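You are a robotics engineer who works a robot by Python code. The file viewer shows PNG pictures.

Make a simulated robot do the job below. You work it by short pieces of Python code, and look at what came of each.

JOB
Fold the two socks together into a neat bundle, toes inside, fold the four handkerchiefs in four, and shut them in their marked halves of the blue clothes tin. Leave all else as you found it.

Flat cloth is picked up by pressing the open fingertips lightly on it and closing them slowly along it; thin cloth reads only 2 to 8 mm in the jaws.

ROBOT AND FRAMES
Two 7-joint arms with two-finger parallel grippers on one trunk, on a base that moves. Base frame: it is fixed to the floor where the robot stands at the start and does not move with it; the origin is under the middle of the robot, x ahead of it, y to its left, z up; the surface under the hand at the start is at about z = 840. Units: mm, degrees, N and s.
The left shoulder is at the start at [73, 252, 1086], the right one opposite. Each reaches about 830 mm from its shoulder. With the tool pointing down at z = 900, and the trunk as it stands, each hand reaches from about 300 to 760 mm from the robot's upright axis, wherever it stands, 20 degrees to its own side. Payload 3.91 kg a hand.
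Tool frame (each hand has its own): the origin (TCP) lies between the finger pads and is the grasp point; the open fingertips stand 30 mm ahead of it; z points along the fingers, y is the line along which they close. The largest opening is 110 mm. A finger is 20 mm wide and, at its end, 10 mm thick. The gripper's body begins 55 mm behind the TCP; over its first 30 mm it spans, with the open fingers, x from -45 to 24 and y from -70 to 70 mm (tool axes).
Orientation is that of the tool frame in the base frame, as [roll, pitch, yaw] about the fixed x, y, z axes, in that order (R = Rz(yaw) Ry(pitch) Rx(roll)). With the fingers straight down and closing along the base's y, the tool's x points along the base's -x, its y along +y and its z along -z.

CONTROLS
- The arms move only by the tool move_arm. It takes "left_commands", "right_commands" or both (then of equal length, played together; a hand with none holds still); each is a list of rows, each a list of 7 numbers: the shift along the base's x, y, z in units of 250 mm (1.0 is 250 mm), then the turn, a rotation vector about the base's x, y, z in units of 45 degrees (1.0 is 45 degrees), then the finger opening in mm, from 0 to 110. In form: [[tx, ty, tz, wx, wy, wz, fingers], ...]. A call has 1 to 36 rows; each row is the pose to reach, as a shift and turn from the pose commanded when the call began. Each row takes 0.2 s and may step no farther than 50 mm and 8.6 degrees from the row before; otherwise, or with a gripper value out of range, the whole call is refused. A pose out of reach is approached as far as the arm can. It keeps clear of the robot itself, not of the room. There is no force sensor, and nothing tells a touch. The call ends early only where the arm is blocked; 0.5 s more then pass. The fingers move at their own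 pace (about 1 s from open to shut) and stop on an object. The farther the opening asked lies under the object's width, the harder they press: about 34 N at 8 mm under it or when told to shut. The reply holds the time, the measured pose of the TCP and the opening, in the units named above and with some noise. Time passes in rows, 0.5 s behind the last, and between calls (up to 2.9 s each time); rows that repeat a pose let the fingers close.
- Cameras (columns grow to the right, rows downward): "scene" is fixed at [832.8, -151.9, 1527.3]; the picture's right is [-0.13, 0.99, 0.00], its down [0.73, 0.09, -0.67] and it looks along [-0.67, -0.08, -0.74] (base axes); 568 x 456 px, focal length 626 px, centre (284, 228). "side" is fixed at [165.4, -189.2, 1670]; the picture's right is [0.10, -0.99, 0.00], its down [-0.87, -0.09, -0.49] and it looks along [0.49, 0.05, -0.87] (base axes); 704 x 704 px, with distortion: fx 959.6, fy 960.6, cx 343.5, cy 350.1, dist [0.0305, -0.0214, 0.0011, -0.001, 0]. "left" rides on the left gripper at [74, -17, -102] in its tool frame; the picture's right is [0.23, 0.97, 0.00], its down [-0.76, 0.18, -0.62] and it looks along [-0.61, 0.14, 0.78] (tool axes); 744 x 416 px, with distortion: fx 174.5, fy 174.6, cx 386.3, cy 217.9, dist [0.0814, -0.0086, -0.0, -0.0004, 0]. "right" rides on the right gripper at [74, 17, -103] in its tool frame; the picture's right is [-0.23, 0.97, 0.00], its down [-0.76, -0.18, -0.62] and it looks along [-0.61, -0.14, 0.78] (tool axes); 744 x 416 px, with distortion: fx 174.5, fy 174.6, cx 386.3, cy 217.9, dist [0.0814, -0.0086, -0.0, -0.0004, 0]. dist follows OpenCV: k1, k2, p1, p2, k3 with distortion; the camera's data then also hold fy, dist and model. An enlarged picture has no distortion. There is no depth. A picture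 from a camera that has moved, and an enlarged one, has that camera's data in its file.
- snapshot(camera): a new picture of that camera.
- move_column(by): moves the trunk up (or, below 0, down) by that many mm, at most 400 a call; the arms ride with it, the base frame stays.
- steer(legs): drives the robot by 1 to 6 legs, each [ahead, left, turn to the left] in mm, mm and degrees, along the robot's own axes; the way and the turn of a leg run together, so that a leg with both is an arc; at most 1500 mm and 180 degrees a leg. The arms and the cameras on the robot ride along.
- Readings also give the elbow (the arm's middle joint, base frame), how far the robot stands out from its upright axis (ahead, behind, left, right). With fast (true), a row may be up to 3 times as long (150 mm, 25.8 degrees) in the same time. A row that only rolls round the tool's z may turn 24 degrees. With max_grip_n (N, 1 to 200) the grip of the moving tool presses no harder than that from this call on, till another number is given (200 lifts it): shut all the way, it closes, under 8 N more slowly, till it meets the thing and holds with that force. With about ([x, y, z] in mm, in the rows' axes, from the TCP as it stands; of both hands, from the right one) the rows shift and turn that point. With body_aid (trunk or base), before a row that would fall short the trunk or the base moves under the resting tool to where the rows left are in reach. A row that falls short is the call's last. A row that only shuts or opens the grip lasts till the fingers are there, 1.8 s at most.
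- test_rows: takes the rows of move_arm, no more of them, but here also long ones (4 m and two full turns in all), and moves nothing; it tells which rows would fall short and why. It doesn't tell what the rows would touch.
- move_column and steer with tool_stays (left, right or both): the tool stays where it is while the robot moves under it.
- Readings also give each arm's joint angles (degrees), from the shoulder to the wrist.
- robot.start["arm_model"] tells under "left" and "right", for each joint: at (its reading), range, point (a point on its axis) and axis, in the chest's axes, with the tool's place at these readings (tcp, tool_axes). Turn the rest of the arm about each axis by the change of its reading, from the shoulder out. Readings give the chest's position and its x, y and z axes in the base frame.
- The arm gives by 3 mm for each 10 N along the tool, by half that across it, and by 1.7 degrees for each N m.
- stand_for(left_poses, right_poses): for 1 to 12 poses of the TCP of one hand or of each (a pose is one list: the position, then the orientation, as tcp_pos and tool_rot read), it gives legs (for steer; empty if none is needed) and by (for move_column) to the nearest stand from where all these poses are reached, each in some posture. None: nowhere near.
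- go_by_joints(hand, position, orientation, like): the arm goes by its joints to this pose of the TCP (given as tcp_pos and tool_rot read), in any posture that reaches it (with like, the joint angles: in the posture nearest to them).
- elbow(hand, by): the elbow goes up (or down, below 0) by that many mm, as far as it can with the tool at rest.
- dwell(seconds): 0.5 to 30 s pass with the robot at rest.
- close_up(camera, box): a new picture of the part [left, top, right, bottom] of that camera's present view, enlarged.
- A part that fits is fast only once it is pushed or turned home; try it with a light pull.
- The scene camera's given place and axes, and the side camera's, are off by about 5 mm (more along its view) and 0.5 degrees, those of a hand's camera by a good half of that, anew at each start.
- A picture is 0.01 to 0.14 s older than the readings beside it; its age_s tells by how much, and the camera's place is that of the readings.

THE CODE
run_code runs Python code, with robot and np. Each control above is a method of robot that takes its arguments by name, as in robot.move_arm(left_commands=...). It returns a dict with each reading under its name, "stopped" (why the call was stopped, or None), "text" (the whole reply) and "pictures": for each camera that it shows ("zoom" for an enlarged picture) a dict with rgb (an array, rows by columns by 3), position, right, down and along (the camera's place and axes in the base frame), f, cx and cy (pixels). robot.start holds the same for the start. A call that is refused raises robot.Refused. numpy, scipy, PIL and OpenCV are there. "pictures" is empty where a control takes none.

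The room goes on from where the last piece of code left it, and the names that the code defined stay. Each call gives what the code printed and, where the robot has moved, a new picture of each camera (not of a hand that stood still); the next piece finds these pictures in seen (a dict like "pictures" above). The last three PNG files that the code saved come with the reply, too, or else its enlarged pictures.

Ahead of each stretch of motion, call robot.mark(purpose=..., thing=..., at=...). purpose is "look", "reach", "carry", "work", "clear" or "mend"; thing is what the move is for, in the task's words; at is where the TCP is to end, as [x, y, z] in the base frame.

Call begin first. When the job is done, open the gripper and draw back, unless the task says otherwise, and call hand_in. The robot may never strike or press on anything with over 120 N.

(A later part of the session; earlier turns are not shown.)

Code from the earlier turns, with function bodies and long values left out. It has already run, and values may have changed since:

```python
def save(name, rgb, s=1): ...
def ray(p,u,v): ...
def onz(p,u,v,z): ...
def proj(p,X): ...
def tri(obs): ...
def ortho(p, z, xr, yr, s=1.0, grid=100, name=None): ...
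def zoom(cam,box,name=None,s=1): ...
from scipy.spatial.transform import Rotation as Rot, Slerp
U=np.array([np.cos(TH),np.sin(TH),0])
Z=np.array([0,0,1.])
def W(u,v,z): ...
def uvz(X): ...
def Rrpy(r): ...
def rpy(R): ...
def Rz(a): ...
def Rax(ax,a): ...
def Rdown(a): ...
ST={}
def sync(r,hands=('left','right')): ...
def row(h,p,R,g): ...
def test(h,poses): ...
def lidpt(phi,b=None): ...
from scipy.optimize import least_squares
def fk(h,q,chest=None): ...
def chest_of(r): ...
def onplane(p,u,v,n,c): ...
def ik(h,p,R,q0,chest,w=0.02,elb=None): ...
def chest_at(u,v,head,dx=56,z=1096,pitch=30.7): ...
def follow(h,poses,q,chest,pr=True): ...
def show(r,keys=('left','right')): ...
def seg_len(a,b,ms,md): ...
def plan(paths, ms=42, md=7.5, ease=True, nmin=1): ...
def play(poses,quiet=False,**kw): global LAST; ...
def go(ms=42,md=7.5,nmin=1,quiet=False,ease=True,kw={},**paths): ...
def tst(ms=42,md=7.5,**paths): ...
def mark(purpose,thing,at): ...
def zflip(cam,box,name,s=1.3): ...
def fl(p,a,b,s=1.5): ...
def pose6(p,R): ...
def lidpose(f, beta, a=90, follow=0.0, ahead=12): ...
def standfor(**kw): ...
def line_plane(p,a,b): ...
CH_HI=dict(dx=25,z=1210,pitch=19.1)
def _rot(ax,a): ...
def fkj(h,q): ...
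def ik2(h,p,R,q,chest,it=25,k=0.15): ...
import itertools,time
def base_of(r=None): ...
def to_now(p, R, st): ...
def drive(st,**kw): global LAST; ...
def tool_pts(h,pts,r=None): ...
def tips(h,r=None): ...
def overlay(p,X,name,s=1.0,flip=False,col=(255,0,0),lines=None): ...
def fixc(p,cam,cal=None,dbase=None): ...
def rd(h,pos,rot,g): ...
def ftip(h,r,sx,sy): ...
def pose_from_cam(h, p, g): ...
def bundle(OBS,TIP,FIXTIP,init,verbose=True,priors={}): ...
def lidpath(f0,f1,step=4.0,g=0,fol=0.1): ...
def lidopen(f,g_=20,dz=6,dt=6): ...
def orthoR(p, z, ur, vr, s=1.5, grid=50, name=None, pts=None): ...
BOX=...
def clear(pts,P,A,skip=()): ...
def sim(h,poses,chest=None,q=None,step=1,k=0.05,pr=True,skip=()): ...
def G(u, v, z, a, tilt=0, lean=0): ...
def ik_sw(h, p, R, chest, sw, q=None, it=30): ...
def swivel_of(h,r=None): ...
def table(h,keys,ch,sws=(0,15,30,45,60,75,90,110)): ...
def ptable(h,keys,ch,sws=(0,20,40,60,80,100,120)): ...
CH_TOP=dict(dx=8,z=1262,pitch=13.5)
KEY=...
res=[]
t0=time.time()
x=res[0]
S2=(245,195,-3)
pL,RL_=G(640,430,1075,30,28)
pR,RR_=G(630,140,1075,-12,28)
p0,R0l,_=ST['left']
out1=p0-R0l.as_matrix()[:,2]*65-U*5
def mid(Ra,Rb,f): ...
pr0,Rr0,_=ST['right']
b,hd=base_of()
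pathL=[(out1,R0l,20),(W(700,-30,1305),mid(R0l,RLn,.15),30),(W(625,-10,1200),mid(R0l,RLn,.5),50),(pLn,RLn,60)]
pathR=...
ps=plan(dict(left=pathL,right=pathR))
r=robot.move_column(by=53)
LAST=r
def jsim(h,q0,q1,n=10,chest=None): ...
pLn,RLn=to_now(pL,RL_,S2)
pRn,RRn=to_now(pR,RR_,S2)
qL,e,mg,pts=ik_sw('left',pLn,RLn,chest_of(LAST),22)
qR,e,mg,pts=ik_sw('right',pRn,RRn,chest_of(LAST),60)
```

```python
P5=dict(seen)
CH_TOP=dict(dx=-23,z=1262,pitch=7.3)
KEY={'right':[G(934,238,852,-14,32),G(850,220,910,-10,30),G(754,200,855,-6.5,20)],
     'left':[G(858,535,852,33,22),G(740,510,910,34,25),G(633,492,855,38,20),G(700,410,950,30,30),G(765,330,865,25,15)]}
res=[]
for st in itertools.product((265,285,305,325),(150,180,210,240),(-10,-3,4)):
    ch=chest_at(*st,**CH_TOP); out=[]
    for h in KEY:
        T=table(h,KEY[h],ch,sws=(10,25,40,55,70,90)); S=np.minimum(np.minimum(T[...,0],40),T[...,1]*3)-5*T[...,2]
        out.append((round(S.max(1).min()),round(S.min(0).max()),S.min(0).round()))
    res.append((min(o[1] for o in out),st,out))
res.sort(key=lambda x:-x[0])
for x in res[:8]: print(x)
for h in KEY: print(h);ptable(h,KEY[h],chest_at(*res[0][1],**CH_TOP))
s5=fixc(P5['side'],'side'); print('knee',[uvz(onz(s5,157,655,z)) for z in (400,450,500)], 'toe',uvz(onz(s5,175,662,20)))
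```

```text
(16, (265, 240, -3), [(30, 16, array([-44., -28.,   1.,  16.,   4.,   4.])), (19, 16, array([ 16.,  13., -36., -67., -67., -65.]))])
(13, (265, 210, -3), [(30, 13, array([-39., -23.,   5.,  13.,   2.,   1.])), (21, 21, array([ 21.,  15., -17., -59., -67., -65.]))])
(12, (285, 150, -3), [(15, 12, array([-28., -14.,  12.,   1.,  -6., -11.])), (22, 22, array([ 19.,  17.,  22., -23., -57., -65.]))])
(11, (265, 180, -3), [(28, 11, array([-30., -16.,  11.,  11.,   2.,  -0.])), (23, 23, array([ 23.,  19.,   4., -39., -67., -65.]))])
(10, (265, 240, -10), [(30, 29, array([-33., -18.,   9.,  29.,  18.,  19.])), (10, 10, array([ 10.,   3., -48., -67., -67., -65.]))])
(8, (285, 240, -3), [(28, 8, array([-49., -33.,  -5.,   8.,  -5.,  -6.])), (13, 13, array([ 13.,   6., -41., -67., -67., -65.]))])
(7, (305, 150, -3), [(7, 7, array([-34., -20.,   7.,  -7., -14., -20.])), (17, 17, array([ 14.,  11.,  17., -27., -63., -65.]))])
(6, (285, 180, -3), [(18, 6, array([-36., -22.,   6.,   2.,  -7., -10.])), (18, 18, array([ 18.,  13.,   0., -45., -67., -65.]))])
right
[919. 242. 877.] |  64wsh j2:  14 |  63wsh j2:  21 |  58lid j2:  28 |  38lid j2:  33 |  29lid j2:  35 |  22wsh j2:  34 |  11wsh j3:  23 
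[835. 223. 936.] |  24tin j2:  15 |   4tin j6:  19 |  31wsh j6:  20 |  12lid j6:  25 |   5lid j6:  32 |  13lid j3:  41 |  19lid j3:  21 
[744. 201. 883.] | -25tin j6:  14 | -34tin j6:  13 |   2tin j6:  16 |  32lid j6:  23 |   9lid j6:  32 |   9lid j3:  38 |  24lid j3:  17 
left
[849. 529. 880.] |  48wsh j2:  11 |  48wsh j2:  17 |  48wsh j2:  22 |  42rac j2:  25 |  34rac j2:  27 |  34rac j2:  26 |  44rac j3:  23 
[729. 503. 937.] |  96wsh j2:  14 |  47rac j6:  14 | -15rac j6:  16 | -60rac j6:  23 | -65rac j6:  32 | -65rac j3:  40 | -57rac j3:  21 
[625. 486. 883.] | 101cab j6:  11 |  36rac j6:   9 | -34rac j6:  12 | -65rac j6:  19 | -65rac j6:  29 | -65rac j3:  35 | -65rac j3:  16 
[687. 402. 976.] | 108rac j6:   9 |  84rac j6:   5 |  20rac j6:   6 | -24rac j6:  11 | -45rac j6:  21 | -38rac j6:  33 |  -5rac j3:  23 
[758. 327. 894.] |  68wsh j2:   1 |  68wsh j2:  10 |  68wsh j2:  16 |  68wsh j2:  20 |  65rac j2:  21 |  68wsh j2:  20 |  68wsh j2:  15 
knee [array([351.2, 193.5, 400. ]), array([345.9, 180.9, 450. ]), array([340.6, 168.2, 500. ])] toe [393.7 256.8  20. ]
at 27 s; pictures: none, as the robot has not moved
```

```python
S2=(265,210,-3)
pL,RL_=G(670,420,1040,25,48); pR,RR_=G(660,150,1050,-8,45)
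ch2=chest_at(*S2,**CH_TOP)
ptable('left',[(pL,RL_)],ch2);ptable('right',[(pR,RR_)],ch2)
pLn,RLn=to_now(pL,RL_,S2); pRn,RRn=to_now(pR,RR_,S2)
p0,R0l,_=ST['left']
pathL=[(W(700,-15,1330),mid(R0l,RLn,.2),35),(W(635,-15,1220),mid(R0l,RLn,.55),50),(pLn,RLn,60)]
tst(left=pathL); ps=plan(dict(left=pathL)); ql=sim('left',ps['left'],step=2)
qL,e,mg,pts=ik_sw('left',pLn,RLn,chest_of(LAST),18); print(qL,e,mg,uvz(pts[3]))
qR,e,mg,pts=ik_sw('right',pRn,RRn,chest_of(LAST),55); print(qR,e,mg); jsim('right',LAST['right_joint angles'],qR,6)
def sweep(st,qs,CH,n=8):
    b,h=base_of(); b=uvz(b)
    for f in np.linspace(0,1,n):
        ch=chest_at(b[0]+(st[0]-b[0])*f,b[1]+(st[1]-b[1])*f,h+(st[2]-h)*f,**CH); s=''
        for hd_,q in qs.items():
            P,A,pts=fk(hd_,q,ch); s+=f' {hd_} tip {uvz(P+A[:,2]*30).round(0)} {clear(pts,P,A)}'
        print(s)
sweep(S2,dict(left=qL,right=qR),CH_TOP)
```

```text
[ 650.  411. 1060.] | 138rac j6:  12 |  92rac j6:   5 |  17rac j6:   1 | -36rac j6:   3 | -61rac j6:  10 | -55rac j4:  19 | -19rac j4:  19 
[ 639.  153. 1071.] | -35tin j6:  -3 | -34tin j6: -14 |  15tin j6: -19 |  50lid j6: -16 |  40lid j6:  -7 |  30lid j4:   4 |  91lid j4:   4 
12 rows; every row is in reach
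[ 821.  -37. 1366.] e 65.7 mg 0 body 178 (137, 'wall', 'hand') q [ 126.    5.  -30.    2.   54. -102.  -43.] elb [ 610.  207. 1441.]
[ 745.  -23. 1343.] e 379.2 mg 0 body 56 (123, 'lid2', 'hand') q [ 145.  -11.  -32.    2.   52. -102.  -45.] elb [ 485.  195. 1515.]
[ 683.  -15. 1301.] e 666.0 mg 0 body 0 (87, 'lid2', 'hand') q [ 170.  -23.  -35.    2.   55. -107.  -45.] elb [ 343.  241. 1552.]
[ 642.  -15. 1232.] e 686.9 mg 0 body 0 (72, 'lid2', 'hand') q [ 170.  -23.  -47.    2.   57. -110.  -39.] elb [ 342.  236. 1549.]
[ 618.  -17. 1155.] e 733.9 mg 0 body 0 (106, 'lid2', 'hand') q [ 169.  -23.  -62.    2.   60. -113.  -33.] elb [ 345.  227. 1545.]
[ 596.  -20. 1078.] e 658.8 mg 0 body 35 (125, 'lid1', 'hand') q [ 149.  -23.  -76.    2.   61. -109.  -20.] elb [ 414.  156. 1496.]
[ 592.  -21. 1060.] e 552.4 mg 0 body 104 (129, 'lid1', 'hand') q [ 132.  -23.  -79.    2.   62. -100.   -8.] elb [ 458.  112. 1433.]
left worst (70, 'lid2', 'hand', 5) margin 0 err 733.9 body 0
[  32.7    2.4  -39.7  125.2  -19.2 -110.1   39.3] 0.002347141488433784 4.941753111414428 [510.9 272.9 967.6]
[  56.1   26.1  -64.4  139.7   13.1 -132.5   88.4] 0.011071751378123367 -17.54714486129714
[ -58. -355. 1362.] tip [ -79. -367. 1345.] (428, 'tin', 'ua') elb [-185. -112. 1455.]
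[ -37. -384. 1241.] tip [ -56. -396. 1222.] (428, 'tin', 'ua') elb [-196. -180. 1354.]
[  41. -380. 1136.] tip [  24. -394. 1115.] (382, 'tin', 'hand') elb [-160. -232. 1250.]
[ 153. -337. 1068.] tip [ 142. -354. 1046.] (278, 'tin', 'hand') elb [ -84. -260. 1159.]
[ 271. -255. 1047.] tip [ 269. -275. 1025.] (196, 'tin', 'hand') elb [  19. -259. 1095.]
[ 364. -143. 1071.] tip [ 372. -162. 1050.] (190, 'tin', 'hand') elb [ 132. -225. 1064.]
 left tip [ 611.  -33. 1040.] (54, 'cab', 'ua') right tip [ 373. -162. 1050.] (190, 'tin', 'hand')
 left tip [ 648.   27. 1040.] (56, 'cab', 'ua') right tip [ 432. -136. 1050.] (173, 'tin', 'hand')
 left tip [ 676.   91. 1040.] (62, 'cab', 'ua') right tip [ 487. -102. 1050.] (129, 'tin', 'ua')
 left tip [ 695.  158. 1040.] (72, 'cab', 'ua') right tip [ 536.  -61. 1050.] (86, 'tin', 'ua')
 left tip [ 703.  225. 1040.] (88, 'cab', 'ua') right tip [ 579.  -14. 1050.] (69, 'tin', 'ua')
 left tip [ 702.  293. 1040.] (108, 'cab', 'ua') right tip [ 614.   37. 1050.] (69, 'tin', 'ua')
 left tip [ 691.  358. 1040.] (116, 'rack', 'ua') right tip [ 641.   93. 1050.] (68, 'fan', 'ua')
 left tip [ 670.  421. 1040.] (100, 'rack', 'ua') right tip [ 660.  151. 1050.] (63, 'lid1', 'ua')
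at 27 s; pictures: scene, side
```

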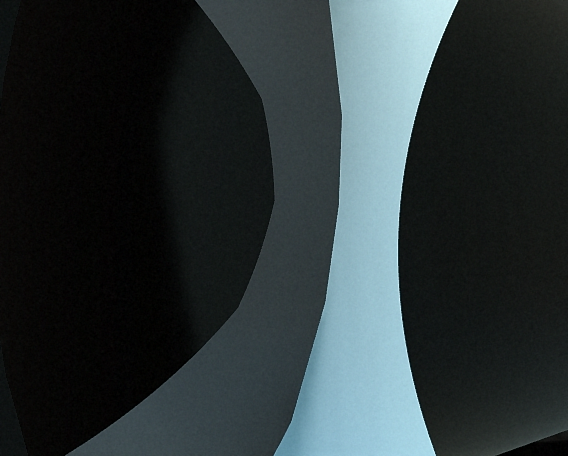

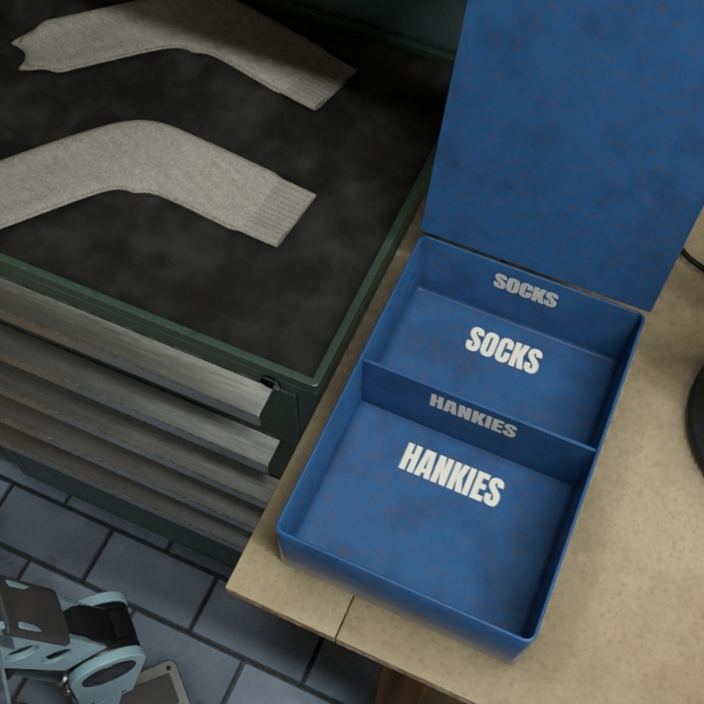

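```python
pL,RL_=G(690,420,1020,25,46); pLn,RLn=to_now(pL,RL_,S2)
mark('reach','toe of the far sock',pL)
r=go(left=[(W(735,-25,1335),mid(R0l,RLn,.15),35),(W(660,-15,1260),mid(R0l,RLn,.4),60)])
qL,e,mg,pts=ik_sw('left',pLn,RLn,chest_of(LAST),16); print(qL,e,mg); jsim('left',LAST['left_joint angles'],qL,8)
pR,RR_=G(715,205,995,-10,36); pRn,RRn=to_now(pR,RR_,S2); ptable('right',[(pR,RR_)],ch2)
qR,e,mg,pts=ik_sw('right',pRn,RRn,chest_of(LAST),62); print(qR,e,mg); jsim('right',LAST['right_joint angles'],qR,8)
sweep(S2,dict(left=qL,right=qR),CH_TOP)
```

```text
t 29.4 stopped None base [277.6, 128.4, -62.5] chest [266.4, 149.9, 1261.5] travel [-512.0, 2.0] out [510.0, 280.0, 510.0, 640.0]
left uvz [ 657.2  -13.7 1265. ] cmd [ 660.  -15. 1260.] rot [-176.1, 35.0, 96.0] g 59.5 elb [ 722.  320. 1239.] q [ 89.  36. -50. 112.  72. -99.  43.]
[  32.3    0.9  -37.5  119.5  -18.2 -106.    38.8] 0.0019601217354098662 8.951594489187045
[ 657.  -14. 1265.] tip [ 662.  -30. 1240.] (21, 'wshelf', 'ua') elb [ 723.  321. 1239.]
[ 655.  -39. 1225.] tip [ 663.  -56. 1201.] (32, 'wshelf', 'ua') elb [ 711.  297. 1196.]
[ 649.  -58. 1188.] tip [ 658.  -76. 1165.] (51, 'wshelf', 'ua') elb [ 692.  279. 1151.]
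[ 641.  -71. 1154.] tip [ 651.  -88. 1132.] (68, 'lid2', 'hand') elb [ 667.  266. 1107.]
[ 631.  -75. 1123.] tip [ 643.  -92. 1102.] (85, 'lid2', 'hand') elb [ 634.  260. 1064.]
[ 621.  -72. 1094.] tip [ 635.  -88. 1074.] (92, 'lid1', 'hand') elb [ 595.  258. 1026.]
[ 612.  -60. 1067.] tip [ 628.  -74. 1046.] (70, 'cab', 'ua') elb [552. 261. 993.]
[ 602.  -39. 1041.] tip [ 620.  -51. 1020.] (56, 'cab', 'ua') elb [504. 268. 967.]
[ 698.  208. 1019.] | -12tin j6:   2 | -21tin j6:  -5 |  23tin j6:  -7 |  46lid j6:  -2 |  38lid j6:   8 |  24lid j6:  21 |  62lid j3:  23 
[  63.8   23.8  -70.4  118.3   26.6 -115.9   95.8] 0.0009112408173119692 -0.9444985914641251
[ -60. -354. 1363.] tip [ -81. -366. 1346.] (429, 'tin', 'ua') elb [-186. -111. 1455.]
[ -53. -387. 1273.] tip [ -72. -399. 1252.] (429, 'tin', 'ua') elb [-200. -161. 1381.]
[ -12. -405. 1183.] tip [ -28. -416. 1160.] (429, 'tin', 'ua') elb [-187. -205. 1304.]
[  60. -403. 1105.] tip [  47. -414. 1080.] (366, 'tin', 'hand') elb [-149. -240. 1233.]
[ 154. -379. 1047.] tip [ 144. -391. 1021.] (274, 'tin', 'hand') elb [ -88. -263. 1172.]
[ 257. -330. 1013.] tip [ 251. -344.  987.] (190, 'tin', 'hand') elb [ -11. -270. 1127.]
[ 357. -258. 1005.] tip [ 356. -274.  980.] (142, 'tin', 'hand') elb [  74. -261. 1101.]
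[ 441. -165. 1019.] tip [ 448. -182.  995.] (131, 'tin', 'hand') elb [ 160. -234. 1093.]
 left tip [ 622.  -51. 1021.] (56, 'cab', 'ua') right tip [ 450. -182.  996.] (132, 'tin', 'hand')
 left tip [ 662.   11. 1021.] (58, 'cab', 'ua') right tip [ 511. -144.  996.] (131, 'tin', 'hand')
 left tip [ 692.   77. 1021.] (64, 'cab', 'ua') right tip [566. -98. 996.] (130, 'lid1', 'hand')
 left tip [ 713.  147. 1021.] (74, 'cab', 'ua') right tip [614. -46. 996.] (94, 'lid1', 'hand')
 left tip [ 723.  217. 1021.] (89, 'cab', 'ua') right tip [653.  12. 996.] (78, 'lid1', 'hand')
 left tip [ 722.  287. 1021.] (109, 'cab', 'ua') right tip [684.  75. 996.] (74, 'fan', 'ua')
 left tip [ 711.  356. 1021.] (124, 'rack', 'ua') right tip [705. 140. 996.] (70, 'fan', 'ua')
 left tip [ 691.  422. 1021.] (108, 'rack', 'ua') right tip [716. 207. 996.] (41, 'lid1', 'ua')
at 29 s; pictures: scene, left, side
```

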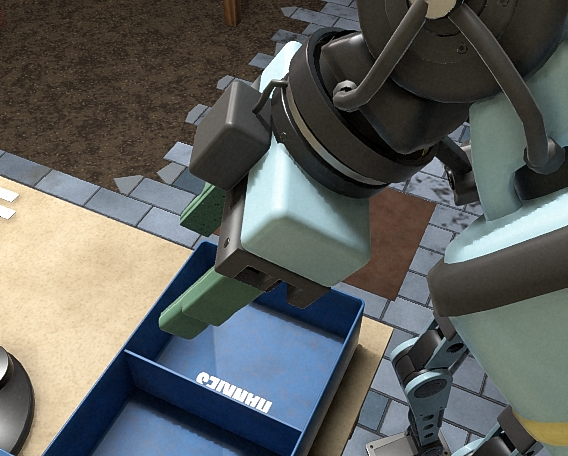

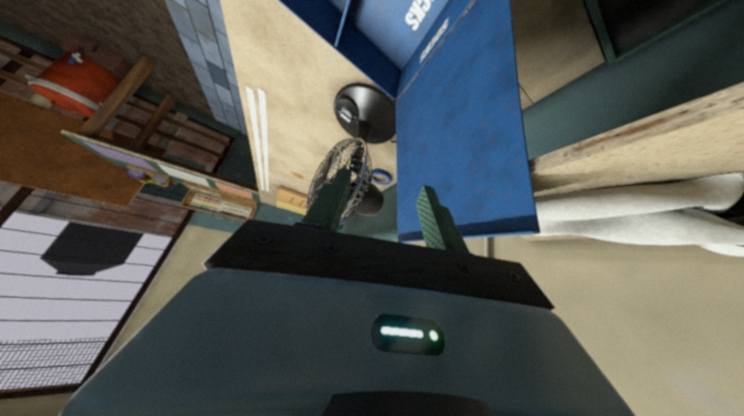

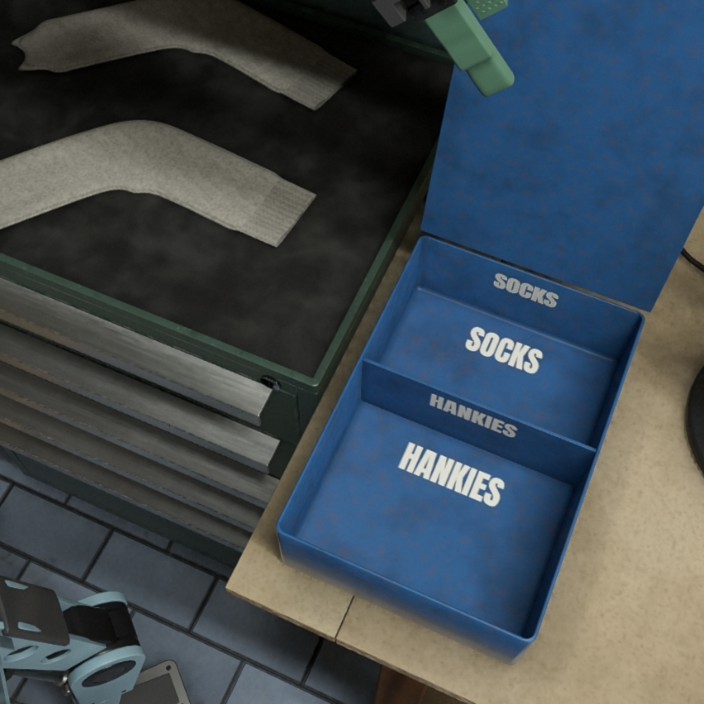

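```python
def joints(h,p,R,q):
    global LAST
    r=robot.go_by_joints(hand=h,position=list(map(float,p)),orientation=list(map(float,rpy(R))),like=list(map(float,q))); LAST=r
    ST[h][0],ST[h][1]=np.array(p,float),R
    if r['stopped']: sync(r,[h])
    show(r,[h]); print('swivel',round(swivel_of(h))); return r
pR,RR_=G(738,215,980,-10,42); pRn,RRn=to_now(pR,RR_,S2)
qR,e,mg,pts=ik_sw('right',pRn,RRn,chest_of(LAST),60); print(qR,e,mg)
sweep(S2,dict(right=qR),CH_TOP,5)
assert mg>4
r=joints('left',pLn,RLn,qL)
mark('reach','cuff of the far sock',pR)
r=joints('right',pRn,RRn,qR)
sweep(S2,dict(left=LAST['left_joint angles'],right=LAST['right_joint angles']),CH_TOP,6)
```

```text
[  60.5   21.7  -71.1  113.8   15.5 -112.9   91.9] 0.6003444877991331 2.0500753917659154
 right tip [ 470. -196.  981.] (101, 'tin', 'hand')
 right tip [ 576. -119.  981.] (101, 'tin', 'hand')
 right tip [659. -20. 981.] (69, 'lid1', 'hand')
 right tip [714.  94. 981.] (81, 'tin', 'ua')
 right tip [739. 217. 981.] (51, 'lid1', 'ua')
Traceback (most recent call last):
  File "code49", line 11, in <module>
    assert mg>4
           ^^^^
AssertionError
at 29 s; pictures: none, as the robot has not moved
```

```python
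pR,RR_=G(735,215,978,-10,38); pRn,RRn=to_now(pR,RR_,S2)
qR,e,mg,pts=ik_sw('right',pRn,RRn,chest_of(LAST),70); print(qR,e,mg)
sweep(S2,dict(right=qR),CH_TOP,5)
assert mg>4
r=joints('left',pLn,RLn,qL)
mark('reach','cuff of the far sock',pR)
r=joints('right',pRn,RRn,qR)
sweep(S2,dict(left=LAST['left_joint angles'],right=LAST['right_joint angles']),CH_TOP,6)
```

```text
[  69.6   24.2  -79.1  113.3   28.6 -108.9  100.5] 0.003949104469460963 6.055020610777632
 right tip [ 469. -194.  979.] (109, 'tin', 'hand')
 right tip [ 574. -117.  979.] (109, 'tin', 'hand')
 right tip [657. -19. 979.] (66, 'lid1', 'hand')
 right tip [712.  95. 979.] (58, 'fan', 'ua')
 right tip [736. 217. 979.] (32, 'lid1', 'ua')
t 31.4 stopped None base [277.5, 128.4, -62.5] chest [266.2, 150.0, 1261.5] travel [-512.0, 2.0] out [490.0, 280.0, 430.0, 640.0]
left uvz [ 602.5  -38.7 1041.1] cmd [ 602.4  -38.7 1040.8] rot [-179.9, 46.2, 127.6] g 59.5 elb [ 676.  277. 1115.] q [  69.   25.  -76.  119.   20. -105.   87.]
swivel 68
t 36.1 stopped None base [277.5, 128.4, -62.5] chest [266.3, 149.5, 1261.2] travel [-512.0, 2.0] out [500.0, 280.0, 430.0, 420.0]
right uvz [ 460.4 -176.4 1001.9] cmd [ 460.  -176.4 1001.6] rot [-179.8, 38.1, 92.2] g 110.0 elb [ 173. -249. 1132.] q [  73.   24.  -83.  113.   32. -108.  104.]
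swivel 74
 left tip [ 623.  -51. 1023.] (73, 'wshelf', 'ua') right tip [ 469. -194.  980.] (110, 'tin', 'hand')
 left tip [ 676.   37. 1023.] (84, 'lid1', 'hand') right tip [ 555. -134.  980.] (110, 'tin', 'hand')
 left tip [ 710.  132. 1023.] (97, 'lid1', 'hand') right tip [627. -60. 980.] (80, 'lid1', 'hand')
 left tip [ 724.  231. 1023.] (84, 'rack', 'ua') right tip [683.  26. 980.] (55, 'lid1', 'hand')
 left tip [ 718.  329. 1023.] (1, 'rack', 'ua') right tip [719. 120. 980.] (54, 'fan', 'ua')
 left tip [ 691.  422. 1023.] (-46, 'rack', 'ua') right tip [736. 217. 980.] (31, 'lid1', 'ua')
at 36 s; pictures: scene, right, left, side
```

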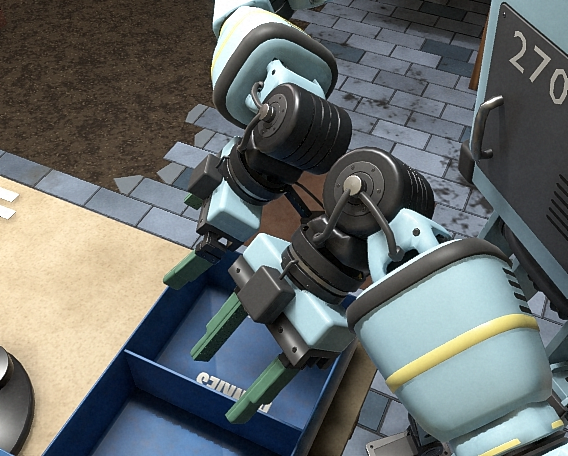

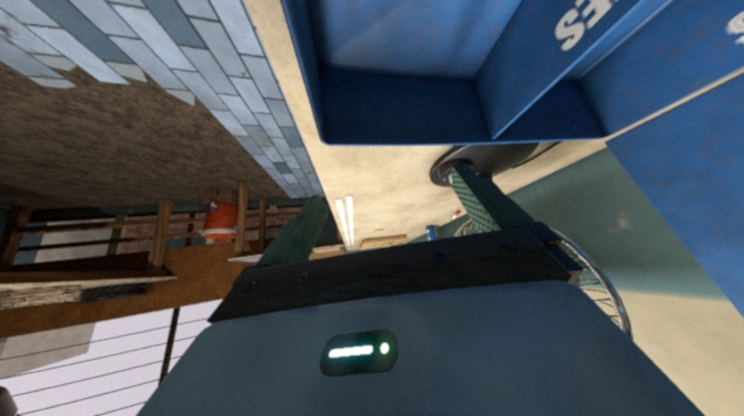

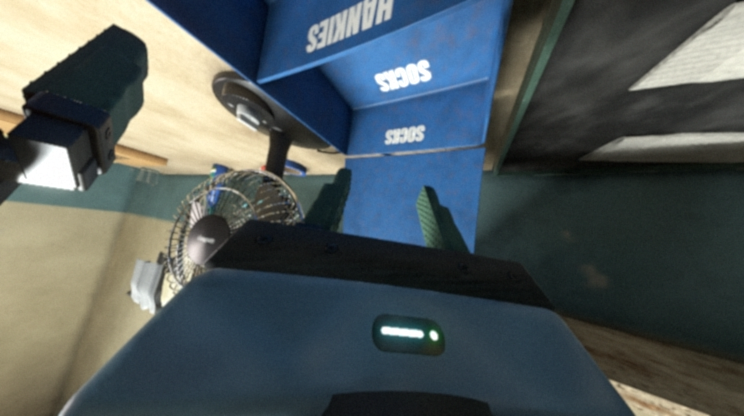

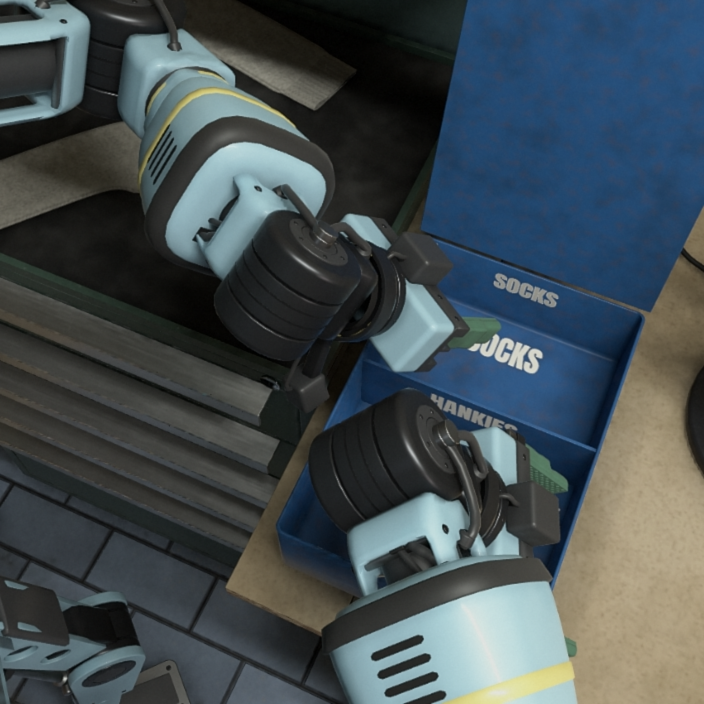

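```python
def elbow(h,by):
    global LAST
    r=robot.elbow(hand=h,by=by); LAST=r; print(r['text'][:200] if r['stopped'] else '',end=''); show(r,[h]); print('swivel',round(swivel_of(h))); return r
r=elbow('left',-145)
print(r['text'])
sweep(S2,dict(left=LAST['left_joint angles'],right=LAST['right_joint angles']),CH_TOP,6)
```

```text
t 37.8 stopped None base [277.5, 128.4, -62.5] chest [266.2, 150.1, 1261.7] travel [-512.0, 2.0] out [500.0, 280.0, 340.0, 420.0]
left uvz [ 603.2  -38.5 1040.5] cmd [ 602.4  -38.7 1040.8] rot [180.0, 46.1, 127.5] g 59.5 elb [528. 273. 976.] q [  35.    5.  -41.  119.  -14. -107.   44.]
swivel 22
time_s: 37.8
left_tcp_pos: [561.0, -225.0, 1040.5]
left_tool_rot: [180.0, 46.1, 127.5]
left_grip_width: 59.5
left_joint angles: [35.3, 4.7, -40.8, 119.3, -14.1, -107.3, 44.1]
left_elbow: [586.8, 94.9, 976.0]
right_tcp_pos: [382.2, -311.6, 1001.7]
right_tool_rot: [-179.8, 38.0, 92.1]
right_grip_width: 110.0
right_joint angles: [73.0, 24.4, -82.8, 112.9, 31.6, -107.5, 103.7]
right_elbow: [86.0, -291.0, 1133.1]
trunk travel left (down, up): [-512.0, 2.0]
robot x, y, heading: [277.5, 128.4, -62.5]
stands out: [500.0, 280.0, 340.0, 420.0]
chest position: [266.2, 150.1, 1261.7]
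chest axes: [[0.4556, -0.8811, -0.1265], [0.8883, 0.4593, -0.0001], [0.0582, -0.1123, 0.992]]
 left tip [ 623.  -51. 1019.] (56, 'cab', 'ua') right tip [ 469. -194.  978.] (109, 'tin', 'hand')
 left tip [ 676.   38. 1019.] (59, 'cab', 'ua') right tip [ 555. -134.  978.] (109, 'tin', 'hand')
 left tip [ 710.  133. 1019.] (68, 'cab', 'ua') right tip [627. -60. 978.] (80, 'lid1', 'hand')
 left tip [ 724.  232. 1019.] (87, 'cab', 'ua') right tip [682.  26. 978.] (55, 'lid1', 'hand')
 left tip [ 718.  330. 1019.] (111, 'rack', 'ua') right tip [719. 120. 978.] (54, 'fan', 'ua')
 left tip [ 691.  423. 1019.] (84, 'rack', 'ua') right tip [736. 217. 978.] (31, 'lid1', 'ua')
at 38 s; pictures: scene, side
```

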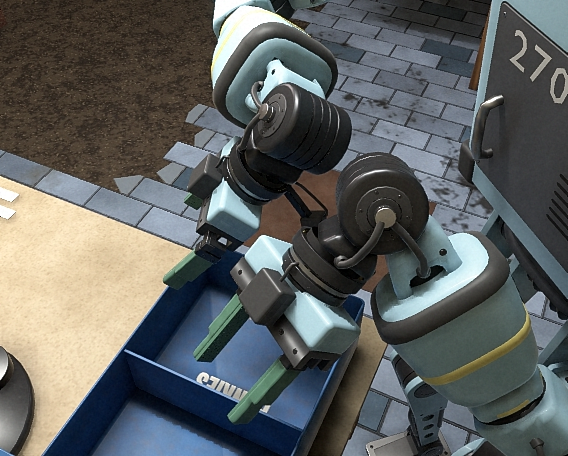

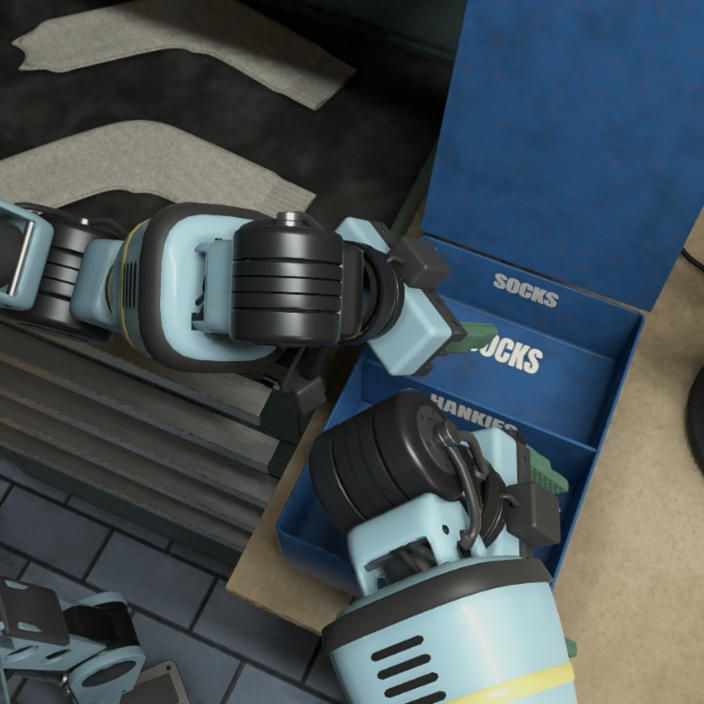

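```python
mark('reach','the far sock',pL)
r=drive(S2)
for h in ('left','right'):
    P,A,pts=fk(h,LAST[h+'_joint angles'],chest_of(LAST)); print(h,clear(pts,P,A),swivel_of(h))
```

```text
leg [41.7 12.3] 59.5 now uv [255.8 215.9] -3.4
t 40.9 stopped None base [310.4, 125.2, -3.4] chest [296.2, 124.0, 1261.5] travel [-513.0, 2.0] out [500.0, 280.0, 340.0, 420.0]
left uvz [ 673.2  416.1 1040.5] cmd [ 673.2  416.1 1040.5] rot [180.0, 46.2, -173.3] g 59.5 elb [367. 513. 976.] q [  35.    5.  -41.  119.  -14. -107.   44.]
right uvz [ 718.6  223.3 1002. ] cmd [ 718.6  223.3 1002. ] rot [-179.8, 38.0, 151.4] g 110.0 elb [ 634.  -61. 1133.] q [  73.   24.  -83.  113.   32. -108.  104.]
left (78, 'rack', 'ua') 21.986397605610996
right (33, 'lid1', 'ua') 73.87019601463679
at 41 s; pictures: scene, right, left, side
```

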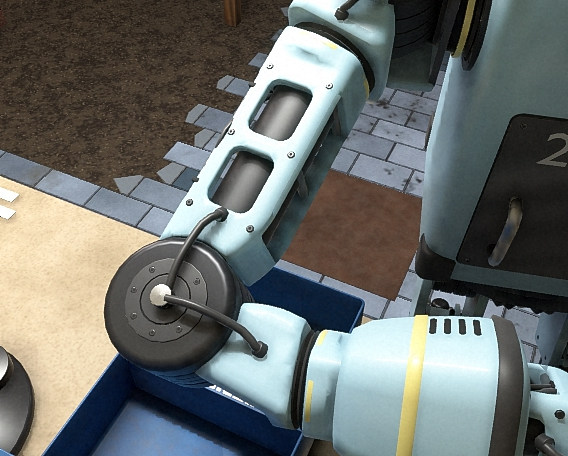

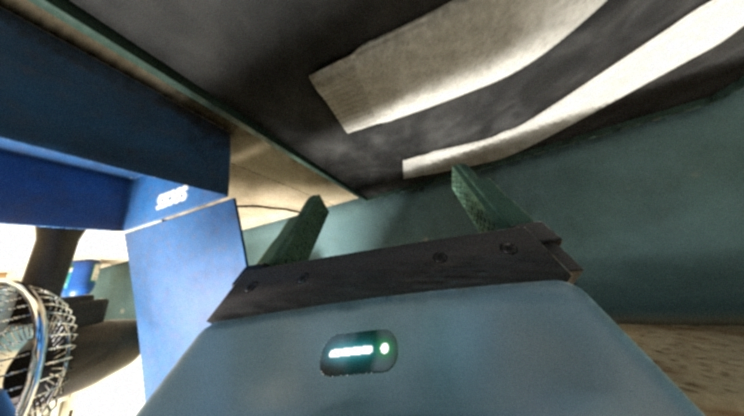

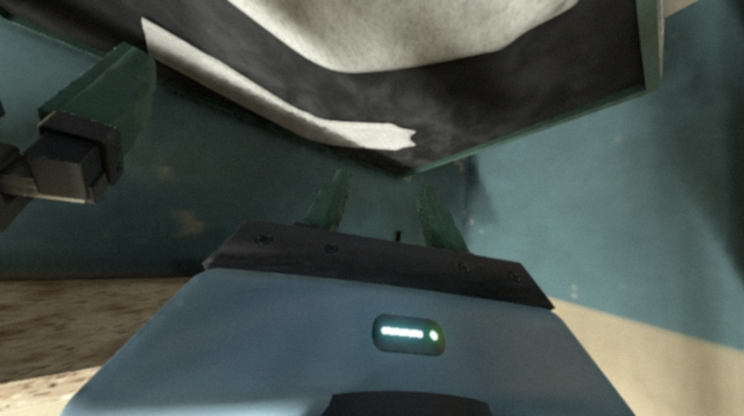

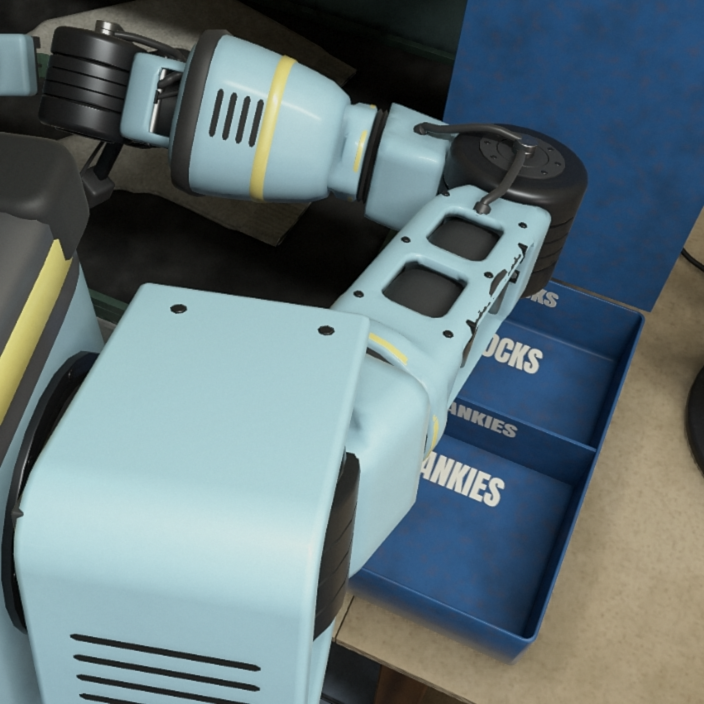

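```python
P6=dict(seen)
zr6=zoom('right',[290,0,640,200]); zl6=zoom('left',[120,0,600,180])
orthoR(fixc(zr6,'right'),850,(580,1060),(100,660),1.8,50,'a.png')
orthoR(fixc(zl6,'left'),850,(580,1060),(100,660),1.8,50,'b.png')
orthoR(fixc(P5['side'],'side'),850,(580,1060),(100,660),1.8,50,'c.png');
```

```text
at 41 s; pictures: a.png, b.png, c.png
```

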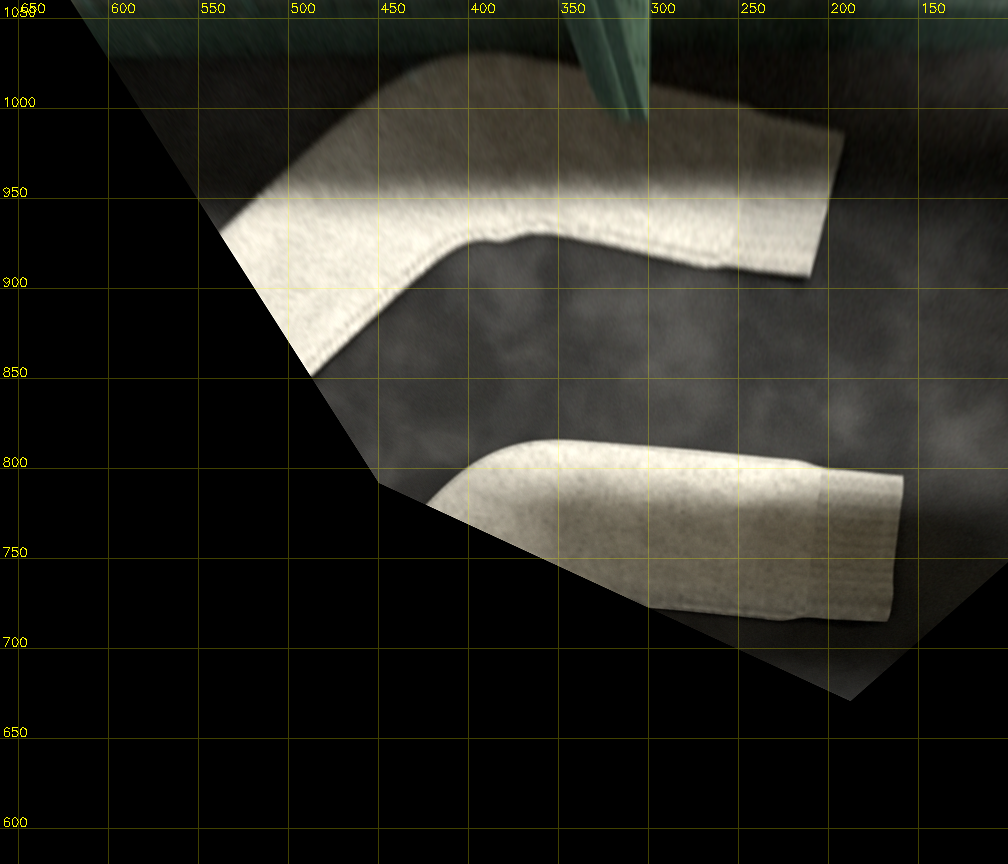

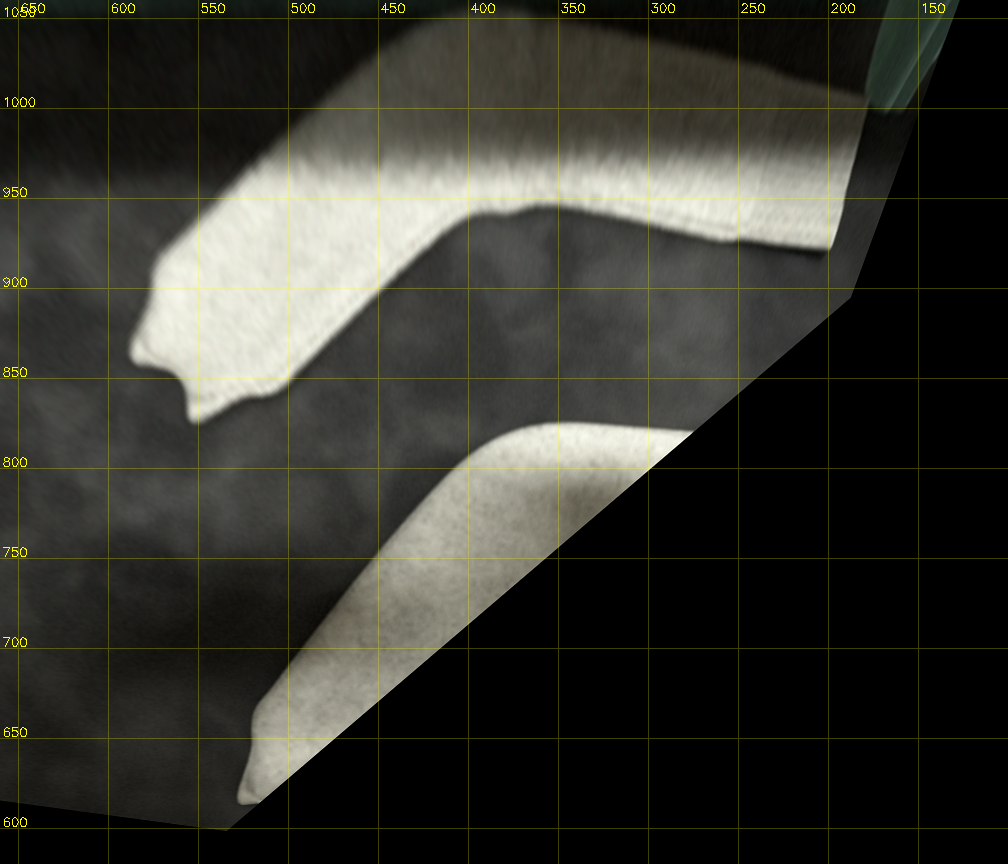

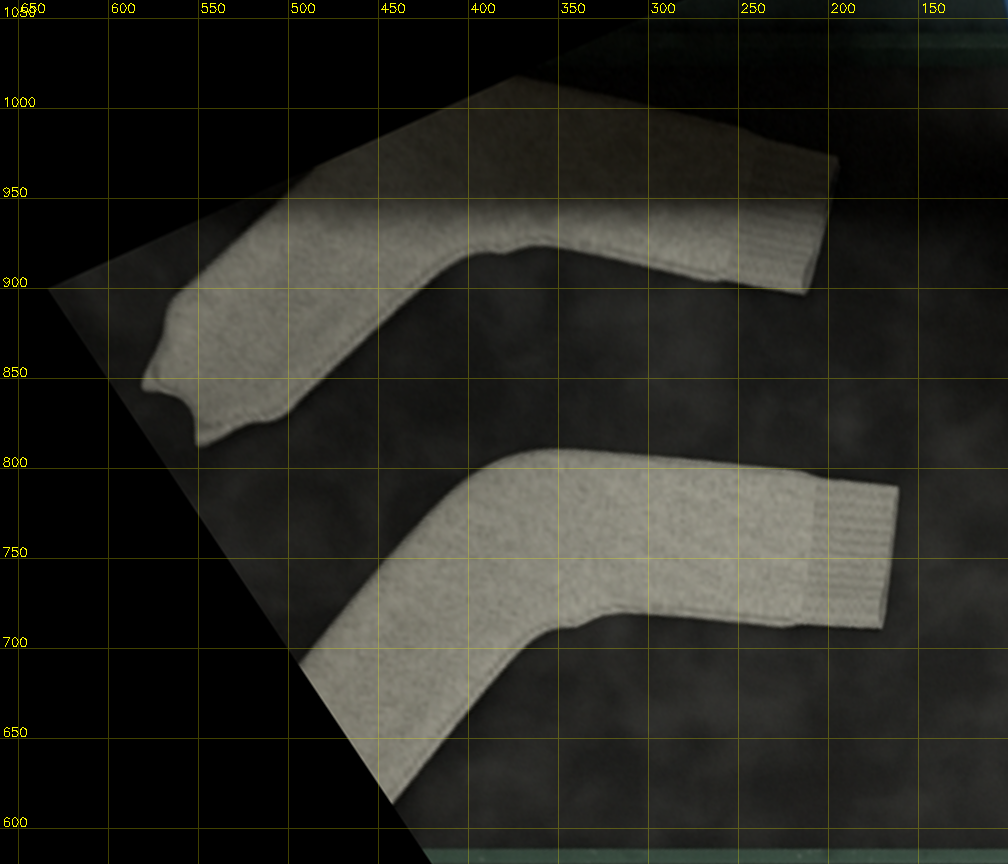

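```python
def fit_views(views,z0=850,sig=3.0):
    # views: {name:(camera dict,{pt:(u,v) as mapped at z0})}; returns common height, offsets, points
    names=list(views); pts=sorted({k for v in views.values() for k in v[1]})
    def f(x):
        z=x[0];e=[]
        for i,n in enumerate(names):
            o=uvz(views[n][0]['position']); d=x[1+3*i:4+3*i]; e+=list(d/(1.5 if n=='side' else sig))
            for k,uv in views[n][1].items():
                r_=np.r_[uv,z0]-o; X=o+d+r_*(z-o[2]-d[2])/r_[2]; j=1+3*len(names)+2*pts.index(k)
                e+=list((X[:2]-x[j:j+2])/(1+np.linalg.norm(r_[:2])/-r_[2]*0.7))
        return e
    x0=np.r_[z0,np.zeros(3*len(names)),np.concatenate([[v[1][k] for v in views.values() if k in v[1]][0] for k in pts])]
    s=least_squares(f,x0).x
    print('z',s[0],{n:s[1+3*i:4+3*i] for i,n in enumerate(names)},{k:s[1+3*len(names)+2*j:][:2] for j,k in enumerate(pts)})
fit_views({'side':(fixc(P5['side'],'side'),dict(nf=(790,161),nn=(711,170),ff=(973,195),fn=(897,212),t1=(846,581),t2=(813,551))),
'right':(fixc(zr6,'right'),dict(nf=(796,158),nn=(715,167),ff=(987,191),fn=(906,210))),
'left':(fixc(zl6,'left'),dict(ff=(1007,178),fn=(921,199),t1=(861,587),t2=(826,553)))})
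zflip('right',[290,40,420,140],'a.png',1.4); zflip('left',[300,95,440,165],'b.png',1.4);
```

```text
z 859.4165464007116 {'side': array([1.3, 0.2, 0.8]), 'right': array([-1.9, -3. ,  1.5]), 'left': array([-3.5,  2.1, -4.8])} {'ff': array([968.7, 191.6]), 'fn': array([891.8, 209.4]), 'nf': array([785.5, 158.8]), 'nn': array([707.7, 167.6]), 't1': array([839.6, 573.4]), 't2': array([806.8, 542.9])}
at 41 s; pictures: a.png, b.png
```

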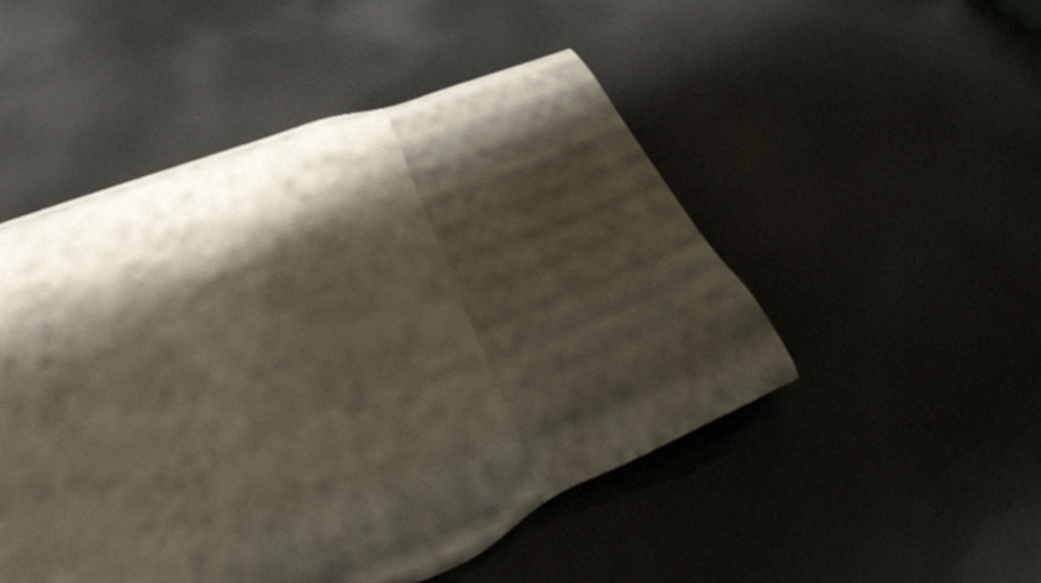

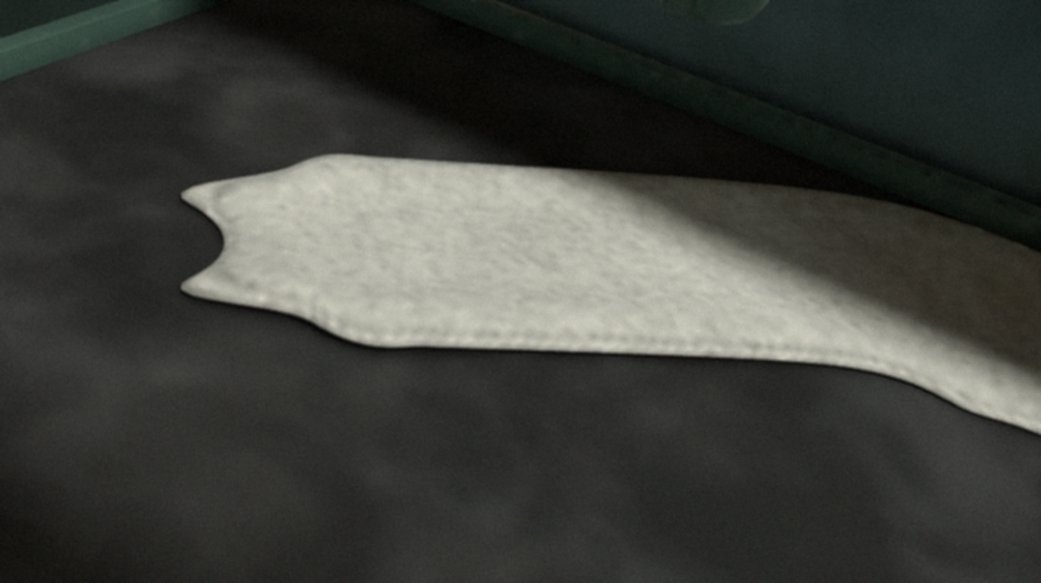

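```python
for k in ('lid1','lid2'): BOX.pop(k)
for i,zz_ in enumerate(range(930,1250,40)):
    uu=733+(zz_-930)*np.tan(np.radians(13)); BOX[f'lid{i}']=([uu-16,-200,zz_],[uu+12+(35 if zz_>1200 else 0),24,zz_+40])
ZR,ZL=858,862
gR=dict(u=938,v=237,a=-14,t=32); gL=dict(u=856,v=521,a=37,t=22)
pathR=[G(830,228,945,-12,36)+(75,),G(gR['u']-8,gR['v'],ZR+36,gR['a'],gR['t'])+(56,),G(gR['u'],gR['v'],ZR,gR['a'],gR['t'])+(56,)]
pathL=[G(780,480,965,31,34)+(58,),G(gL['u']-6,gL['v']-4,ZL+36,gL['a'],gL['t'])+(56,),G(gL['u'],gL['v'],ZL,gL['a'],gL['t'])+(56,)]
tst(left=pathL,right=pathR); ps=plan(dict(left=pathL,right=pathR))
sim('left',ps['left']);sim('right',ps['right']);
q,e,mg,pts=ik_sw('right',ST['right'][0],ST['right'][1],chest_of(LAST),58); print(mg); sim('right',ps['right'],q=q);
```

```text
8 rows; every row is in reach
[ 690.  426. 1031.] e 0.0 mg 9 body 141 (79, 'rack', 'ua') q [  36.    4.  -39.  115.  -12. -106.   44.] elb [373. 511. 979.]
[ 720.  444. 1015.] e 0.0 mg 12 body 147 (81, 'rack', 'ua') q [  39.    3.  -35.  107.   -9. -103.   44.] elb [386. 509. 988.]
[749. 462. 999.] e 0.0 mg 15 body 156 (82, 'rack', 'ua') q [  42.    2.  -32.   97.   -6. -100.   43.] elb [ 403.  508. 1000.]
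[777. 477. 980.] e 0.0 mg 18 body 165 (60, 'wshelf', 'fa') q [ 46.   0. -29.  86.  -4. -97.  43.] elb [ 421.  505. 1015.]
[803. 491. 958.] e 0.0 mg 22 body 175 (29, 'wshelf', 'fa') q [ 50.  -1. -27.  74.  -2. -93.  43.] elb [ 440.  501. 1033.]
[828. 504. 936.] e 0.0 mg 20 body 188 (7, 'wshelf', 'fa') q [ 56.  -3. -25.  59.   0. -87.  43.] elb [ 463.  496. 1060.]
[844. 512. 907.] e 0.0 mg 18 body 196 (22, 'wshelf', 'fa') q [ 60.  -5. -24.  44.   1. -79.  43.] elb [ 479.  490. 1082.]
[847. 514. 890.] e 0.0 mg 17 body 197 (38, 'wshelf', 'fa') q [ 61.  -6. -24.  39.   1. -75.  43.] elb [ 483.  488. 1087.]
left worst (7, 'wshelf', 'fa', 5) margin 9 err 0.0 body 141
[735. 225. 996.] e 0.0 mg 10 body 230 (54, 'lid3', 'ua') q [  73.   24.  -83.  109.   32. -105.  102.] elb [ 635.  -61. 1135.]
[766. 228. 986.] e 0.0 mg 15 body 247 (54, 'lid4', 'ua') q [  74.   24.  -83.  103.   32. -100.   99.] elb [ 635.  -58. 1136.]
[796. 230. 975.] e 0.0 mg 20 body 264 (44, 'lid4', 'fa') q [ 74.  23. -82.  95.  32. -95.  96.] elb [ 636.  -51. 1137.]
[829. 233. 961.] e 0.0 mg 25 body 268 (35, 'lid4', 'fa') q [ 74.  21. -82.  87.  33. -90.  92.] elb [ 637.  -40. 1137.]
[863. 236. 945.] e 0.0 mg 32 body 260 (18, 'wshelf', 'fa') q [ 74.  18. -81.  75.  34. -83.  88.] elb [ 637.  -21. 1136.]
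[898. 239. 928.] e 0.0 mg 36 body 249 (15, 'wshelf', 'fa') q [ 75.  13. -81.  62.  36. -77.  83.] elb [ 635.    6. 1136.]
[919. 241. 900.] e 0.0 mg 31 body 236 (24, 'wshelf', 'fa') q [ 74.   8. -81.  48.  37. -70.  78.] elb [ 628.   34. 1131.]
[923. 241. 883.] e 0.0 mg 29 body 230 (34, 'wshelf', 'fa') q [ 73.   6. -81.  43.  37. -67.  77.] elb [ 623.   46. 1126.]
right worst (15, 'wshelf', 'fa', 5) margin 10 err 0.0 body 230
1.6098322891306225
[735. 225. 996.] e 0.0 mg 5 body 219 (69, 'lid2', 'ua') q [  60.   21.  -68.  109.   19. -110.   89.] elb [ 604.  -53. 1075.]
[766. 228. 986.] e 0.0 mg 10 body 237 (63, 'lid3', 'fa') q [  61.   21.  -67.  103.   20. -105.   87.] elb [ 606.  -49. 1078.]
[796. 230. 975.] e 0.0 mg 15 body 250 (52, 'lid3', 'fa') q [  62.   20.  -66.   95.   20. -100.   84.] elb [ 609.  -42. 1082.]
[829. 233. 961.] e 0.0 mg 20 body 247 (39, 'wshelf', 'fa') q [ 63.  18. -66.  87.  21. -95.  82.] elb [ 612.  -31. 1086.]
[863. 236. 945.] e 0.0 mg 27 body 241 (18, 'wshelf', 'fa') q [ 65.  15. -65.  75.  22. -88.  79.] elb [ 615.  -13. 1092.]
[898. 239. 928.] e 0.0 mg 34 body 234 (15, 'wshelf', 'fa') q [ 67.  11. -65.  62.  23. -81.  75.] elb [ 618.   13. 1101.]
[919. 241. 900.] e 0.0 mg 29 body 224 (35, 'wshelf', 'fa') q [ 68.   6. -65.  48.  24. -73.  72.] elb [ 615.   40. 1105.]
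[923. 241. 883.] e 0.0 mg 27 body 219 (43, 'wshelf', 'fa') q [ 67.   4. -65.  43.  23. -70.  71.] elb [ 611.   50. 1103.]
right worst (15, 'wshelf', 'fa', 5) margin 5 err 0.0 body 219
at 41 s; pictures: scene, side
```

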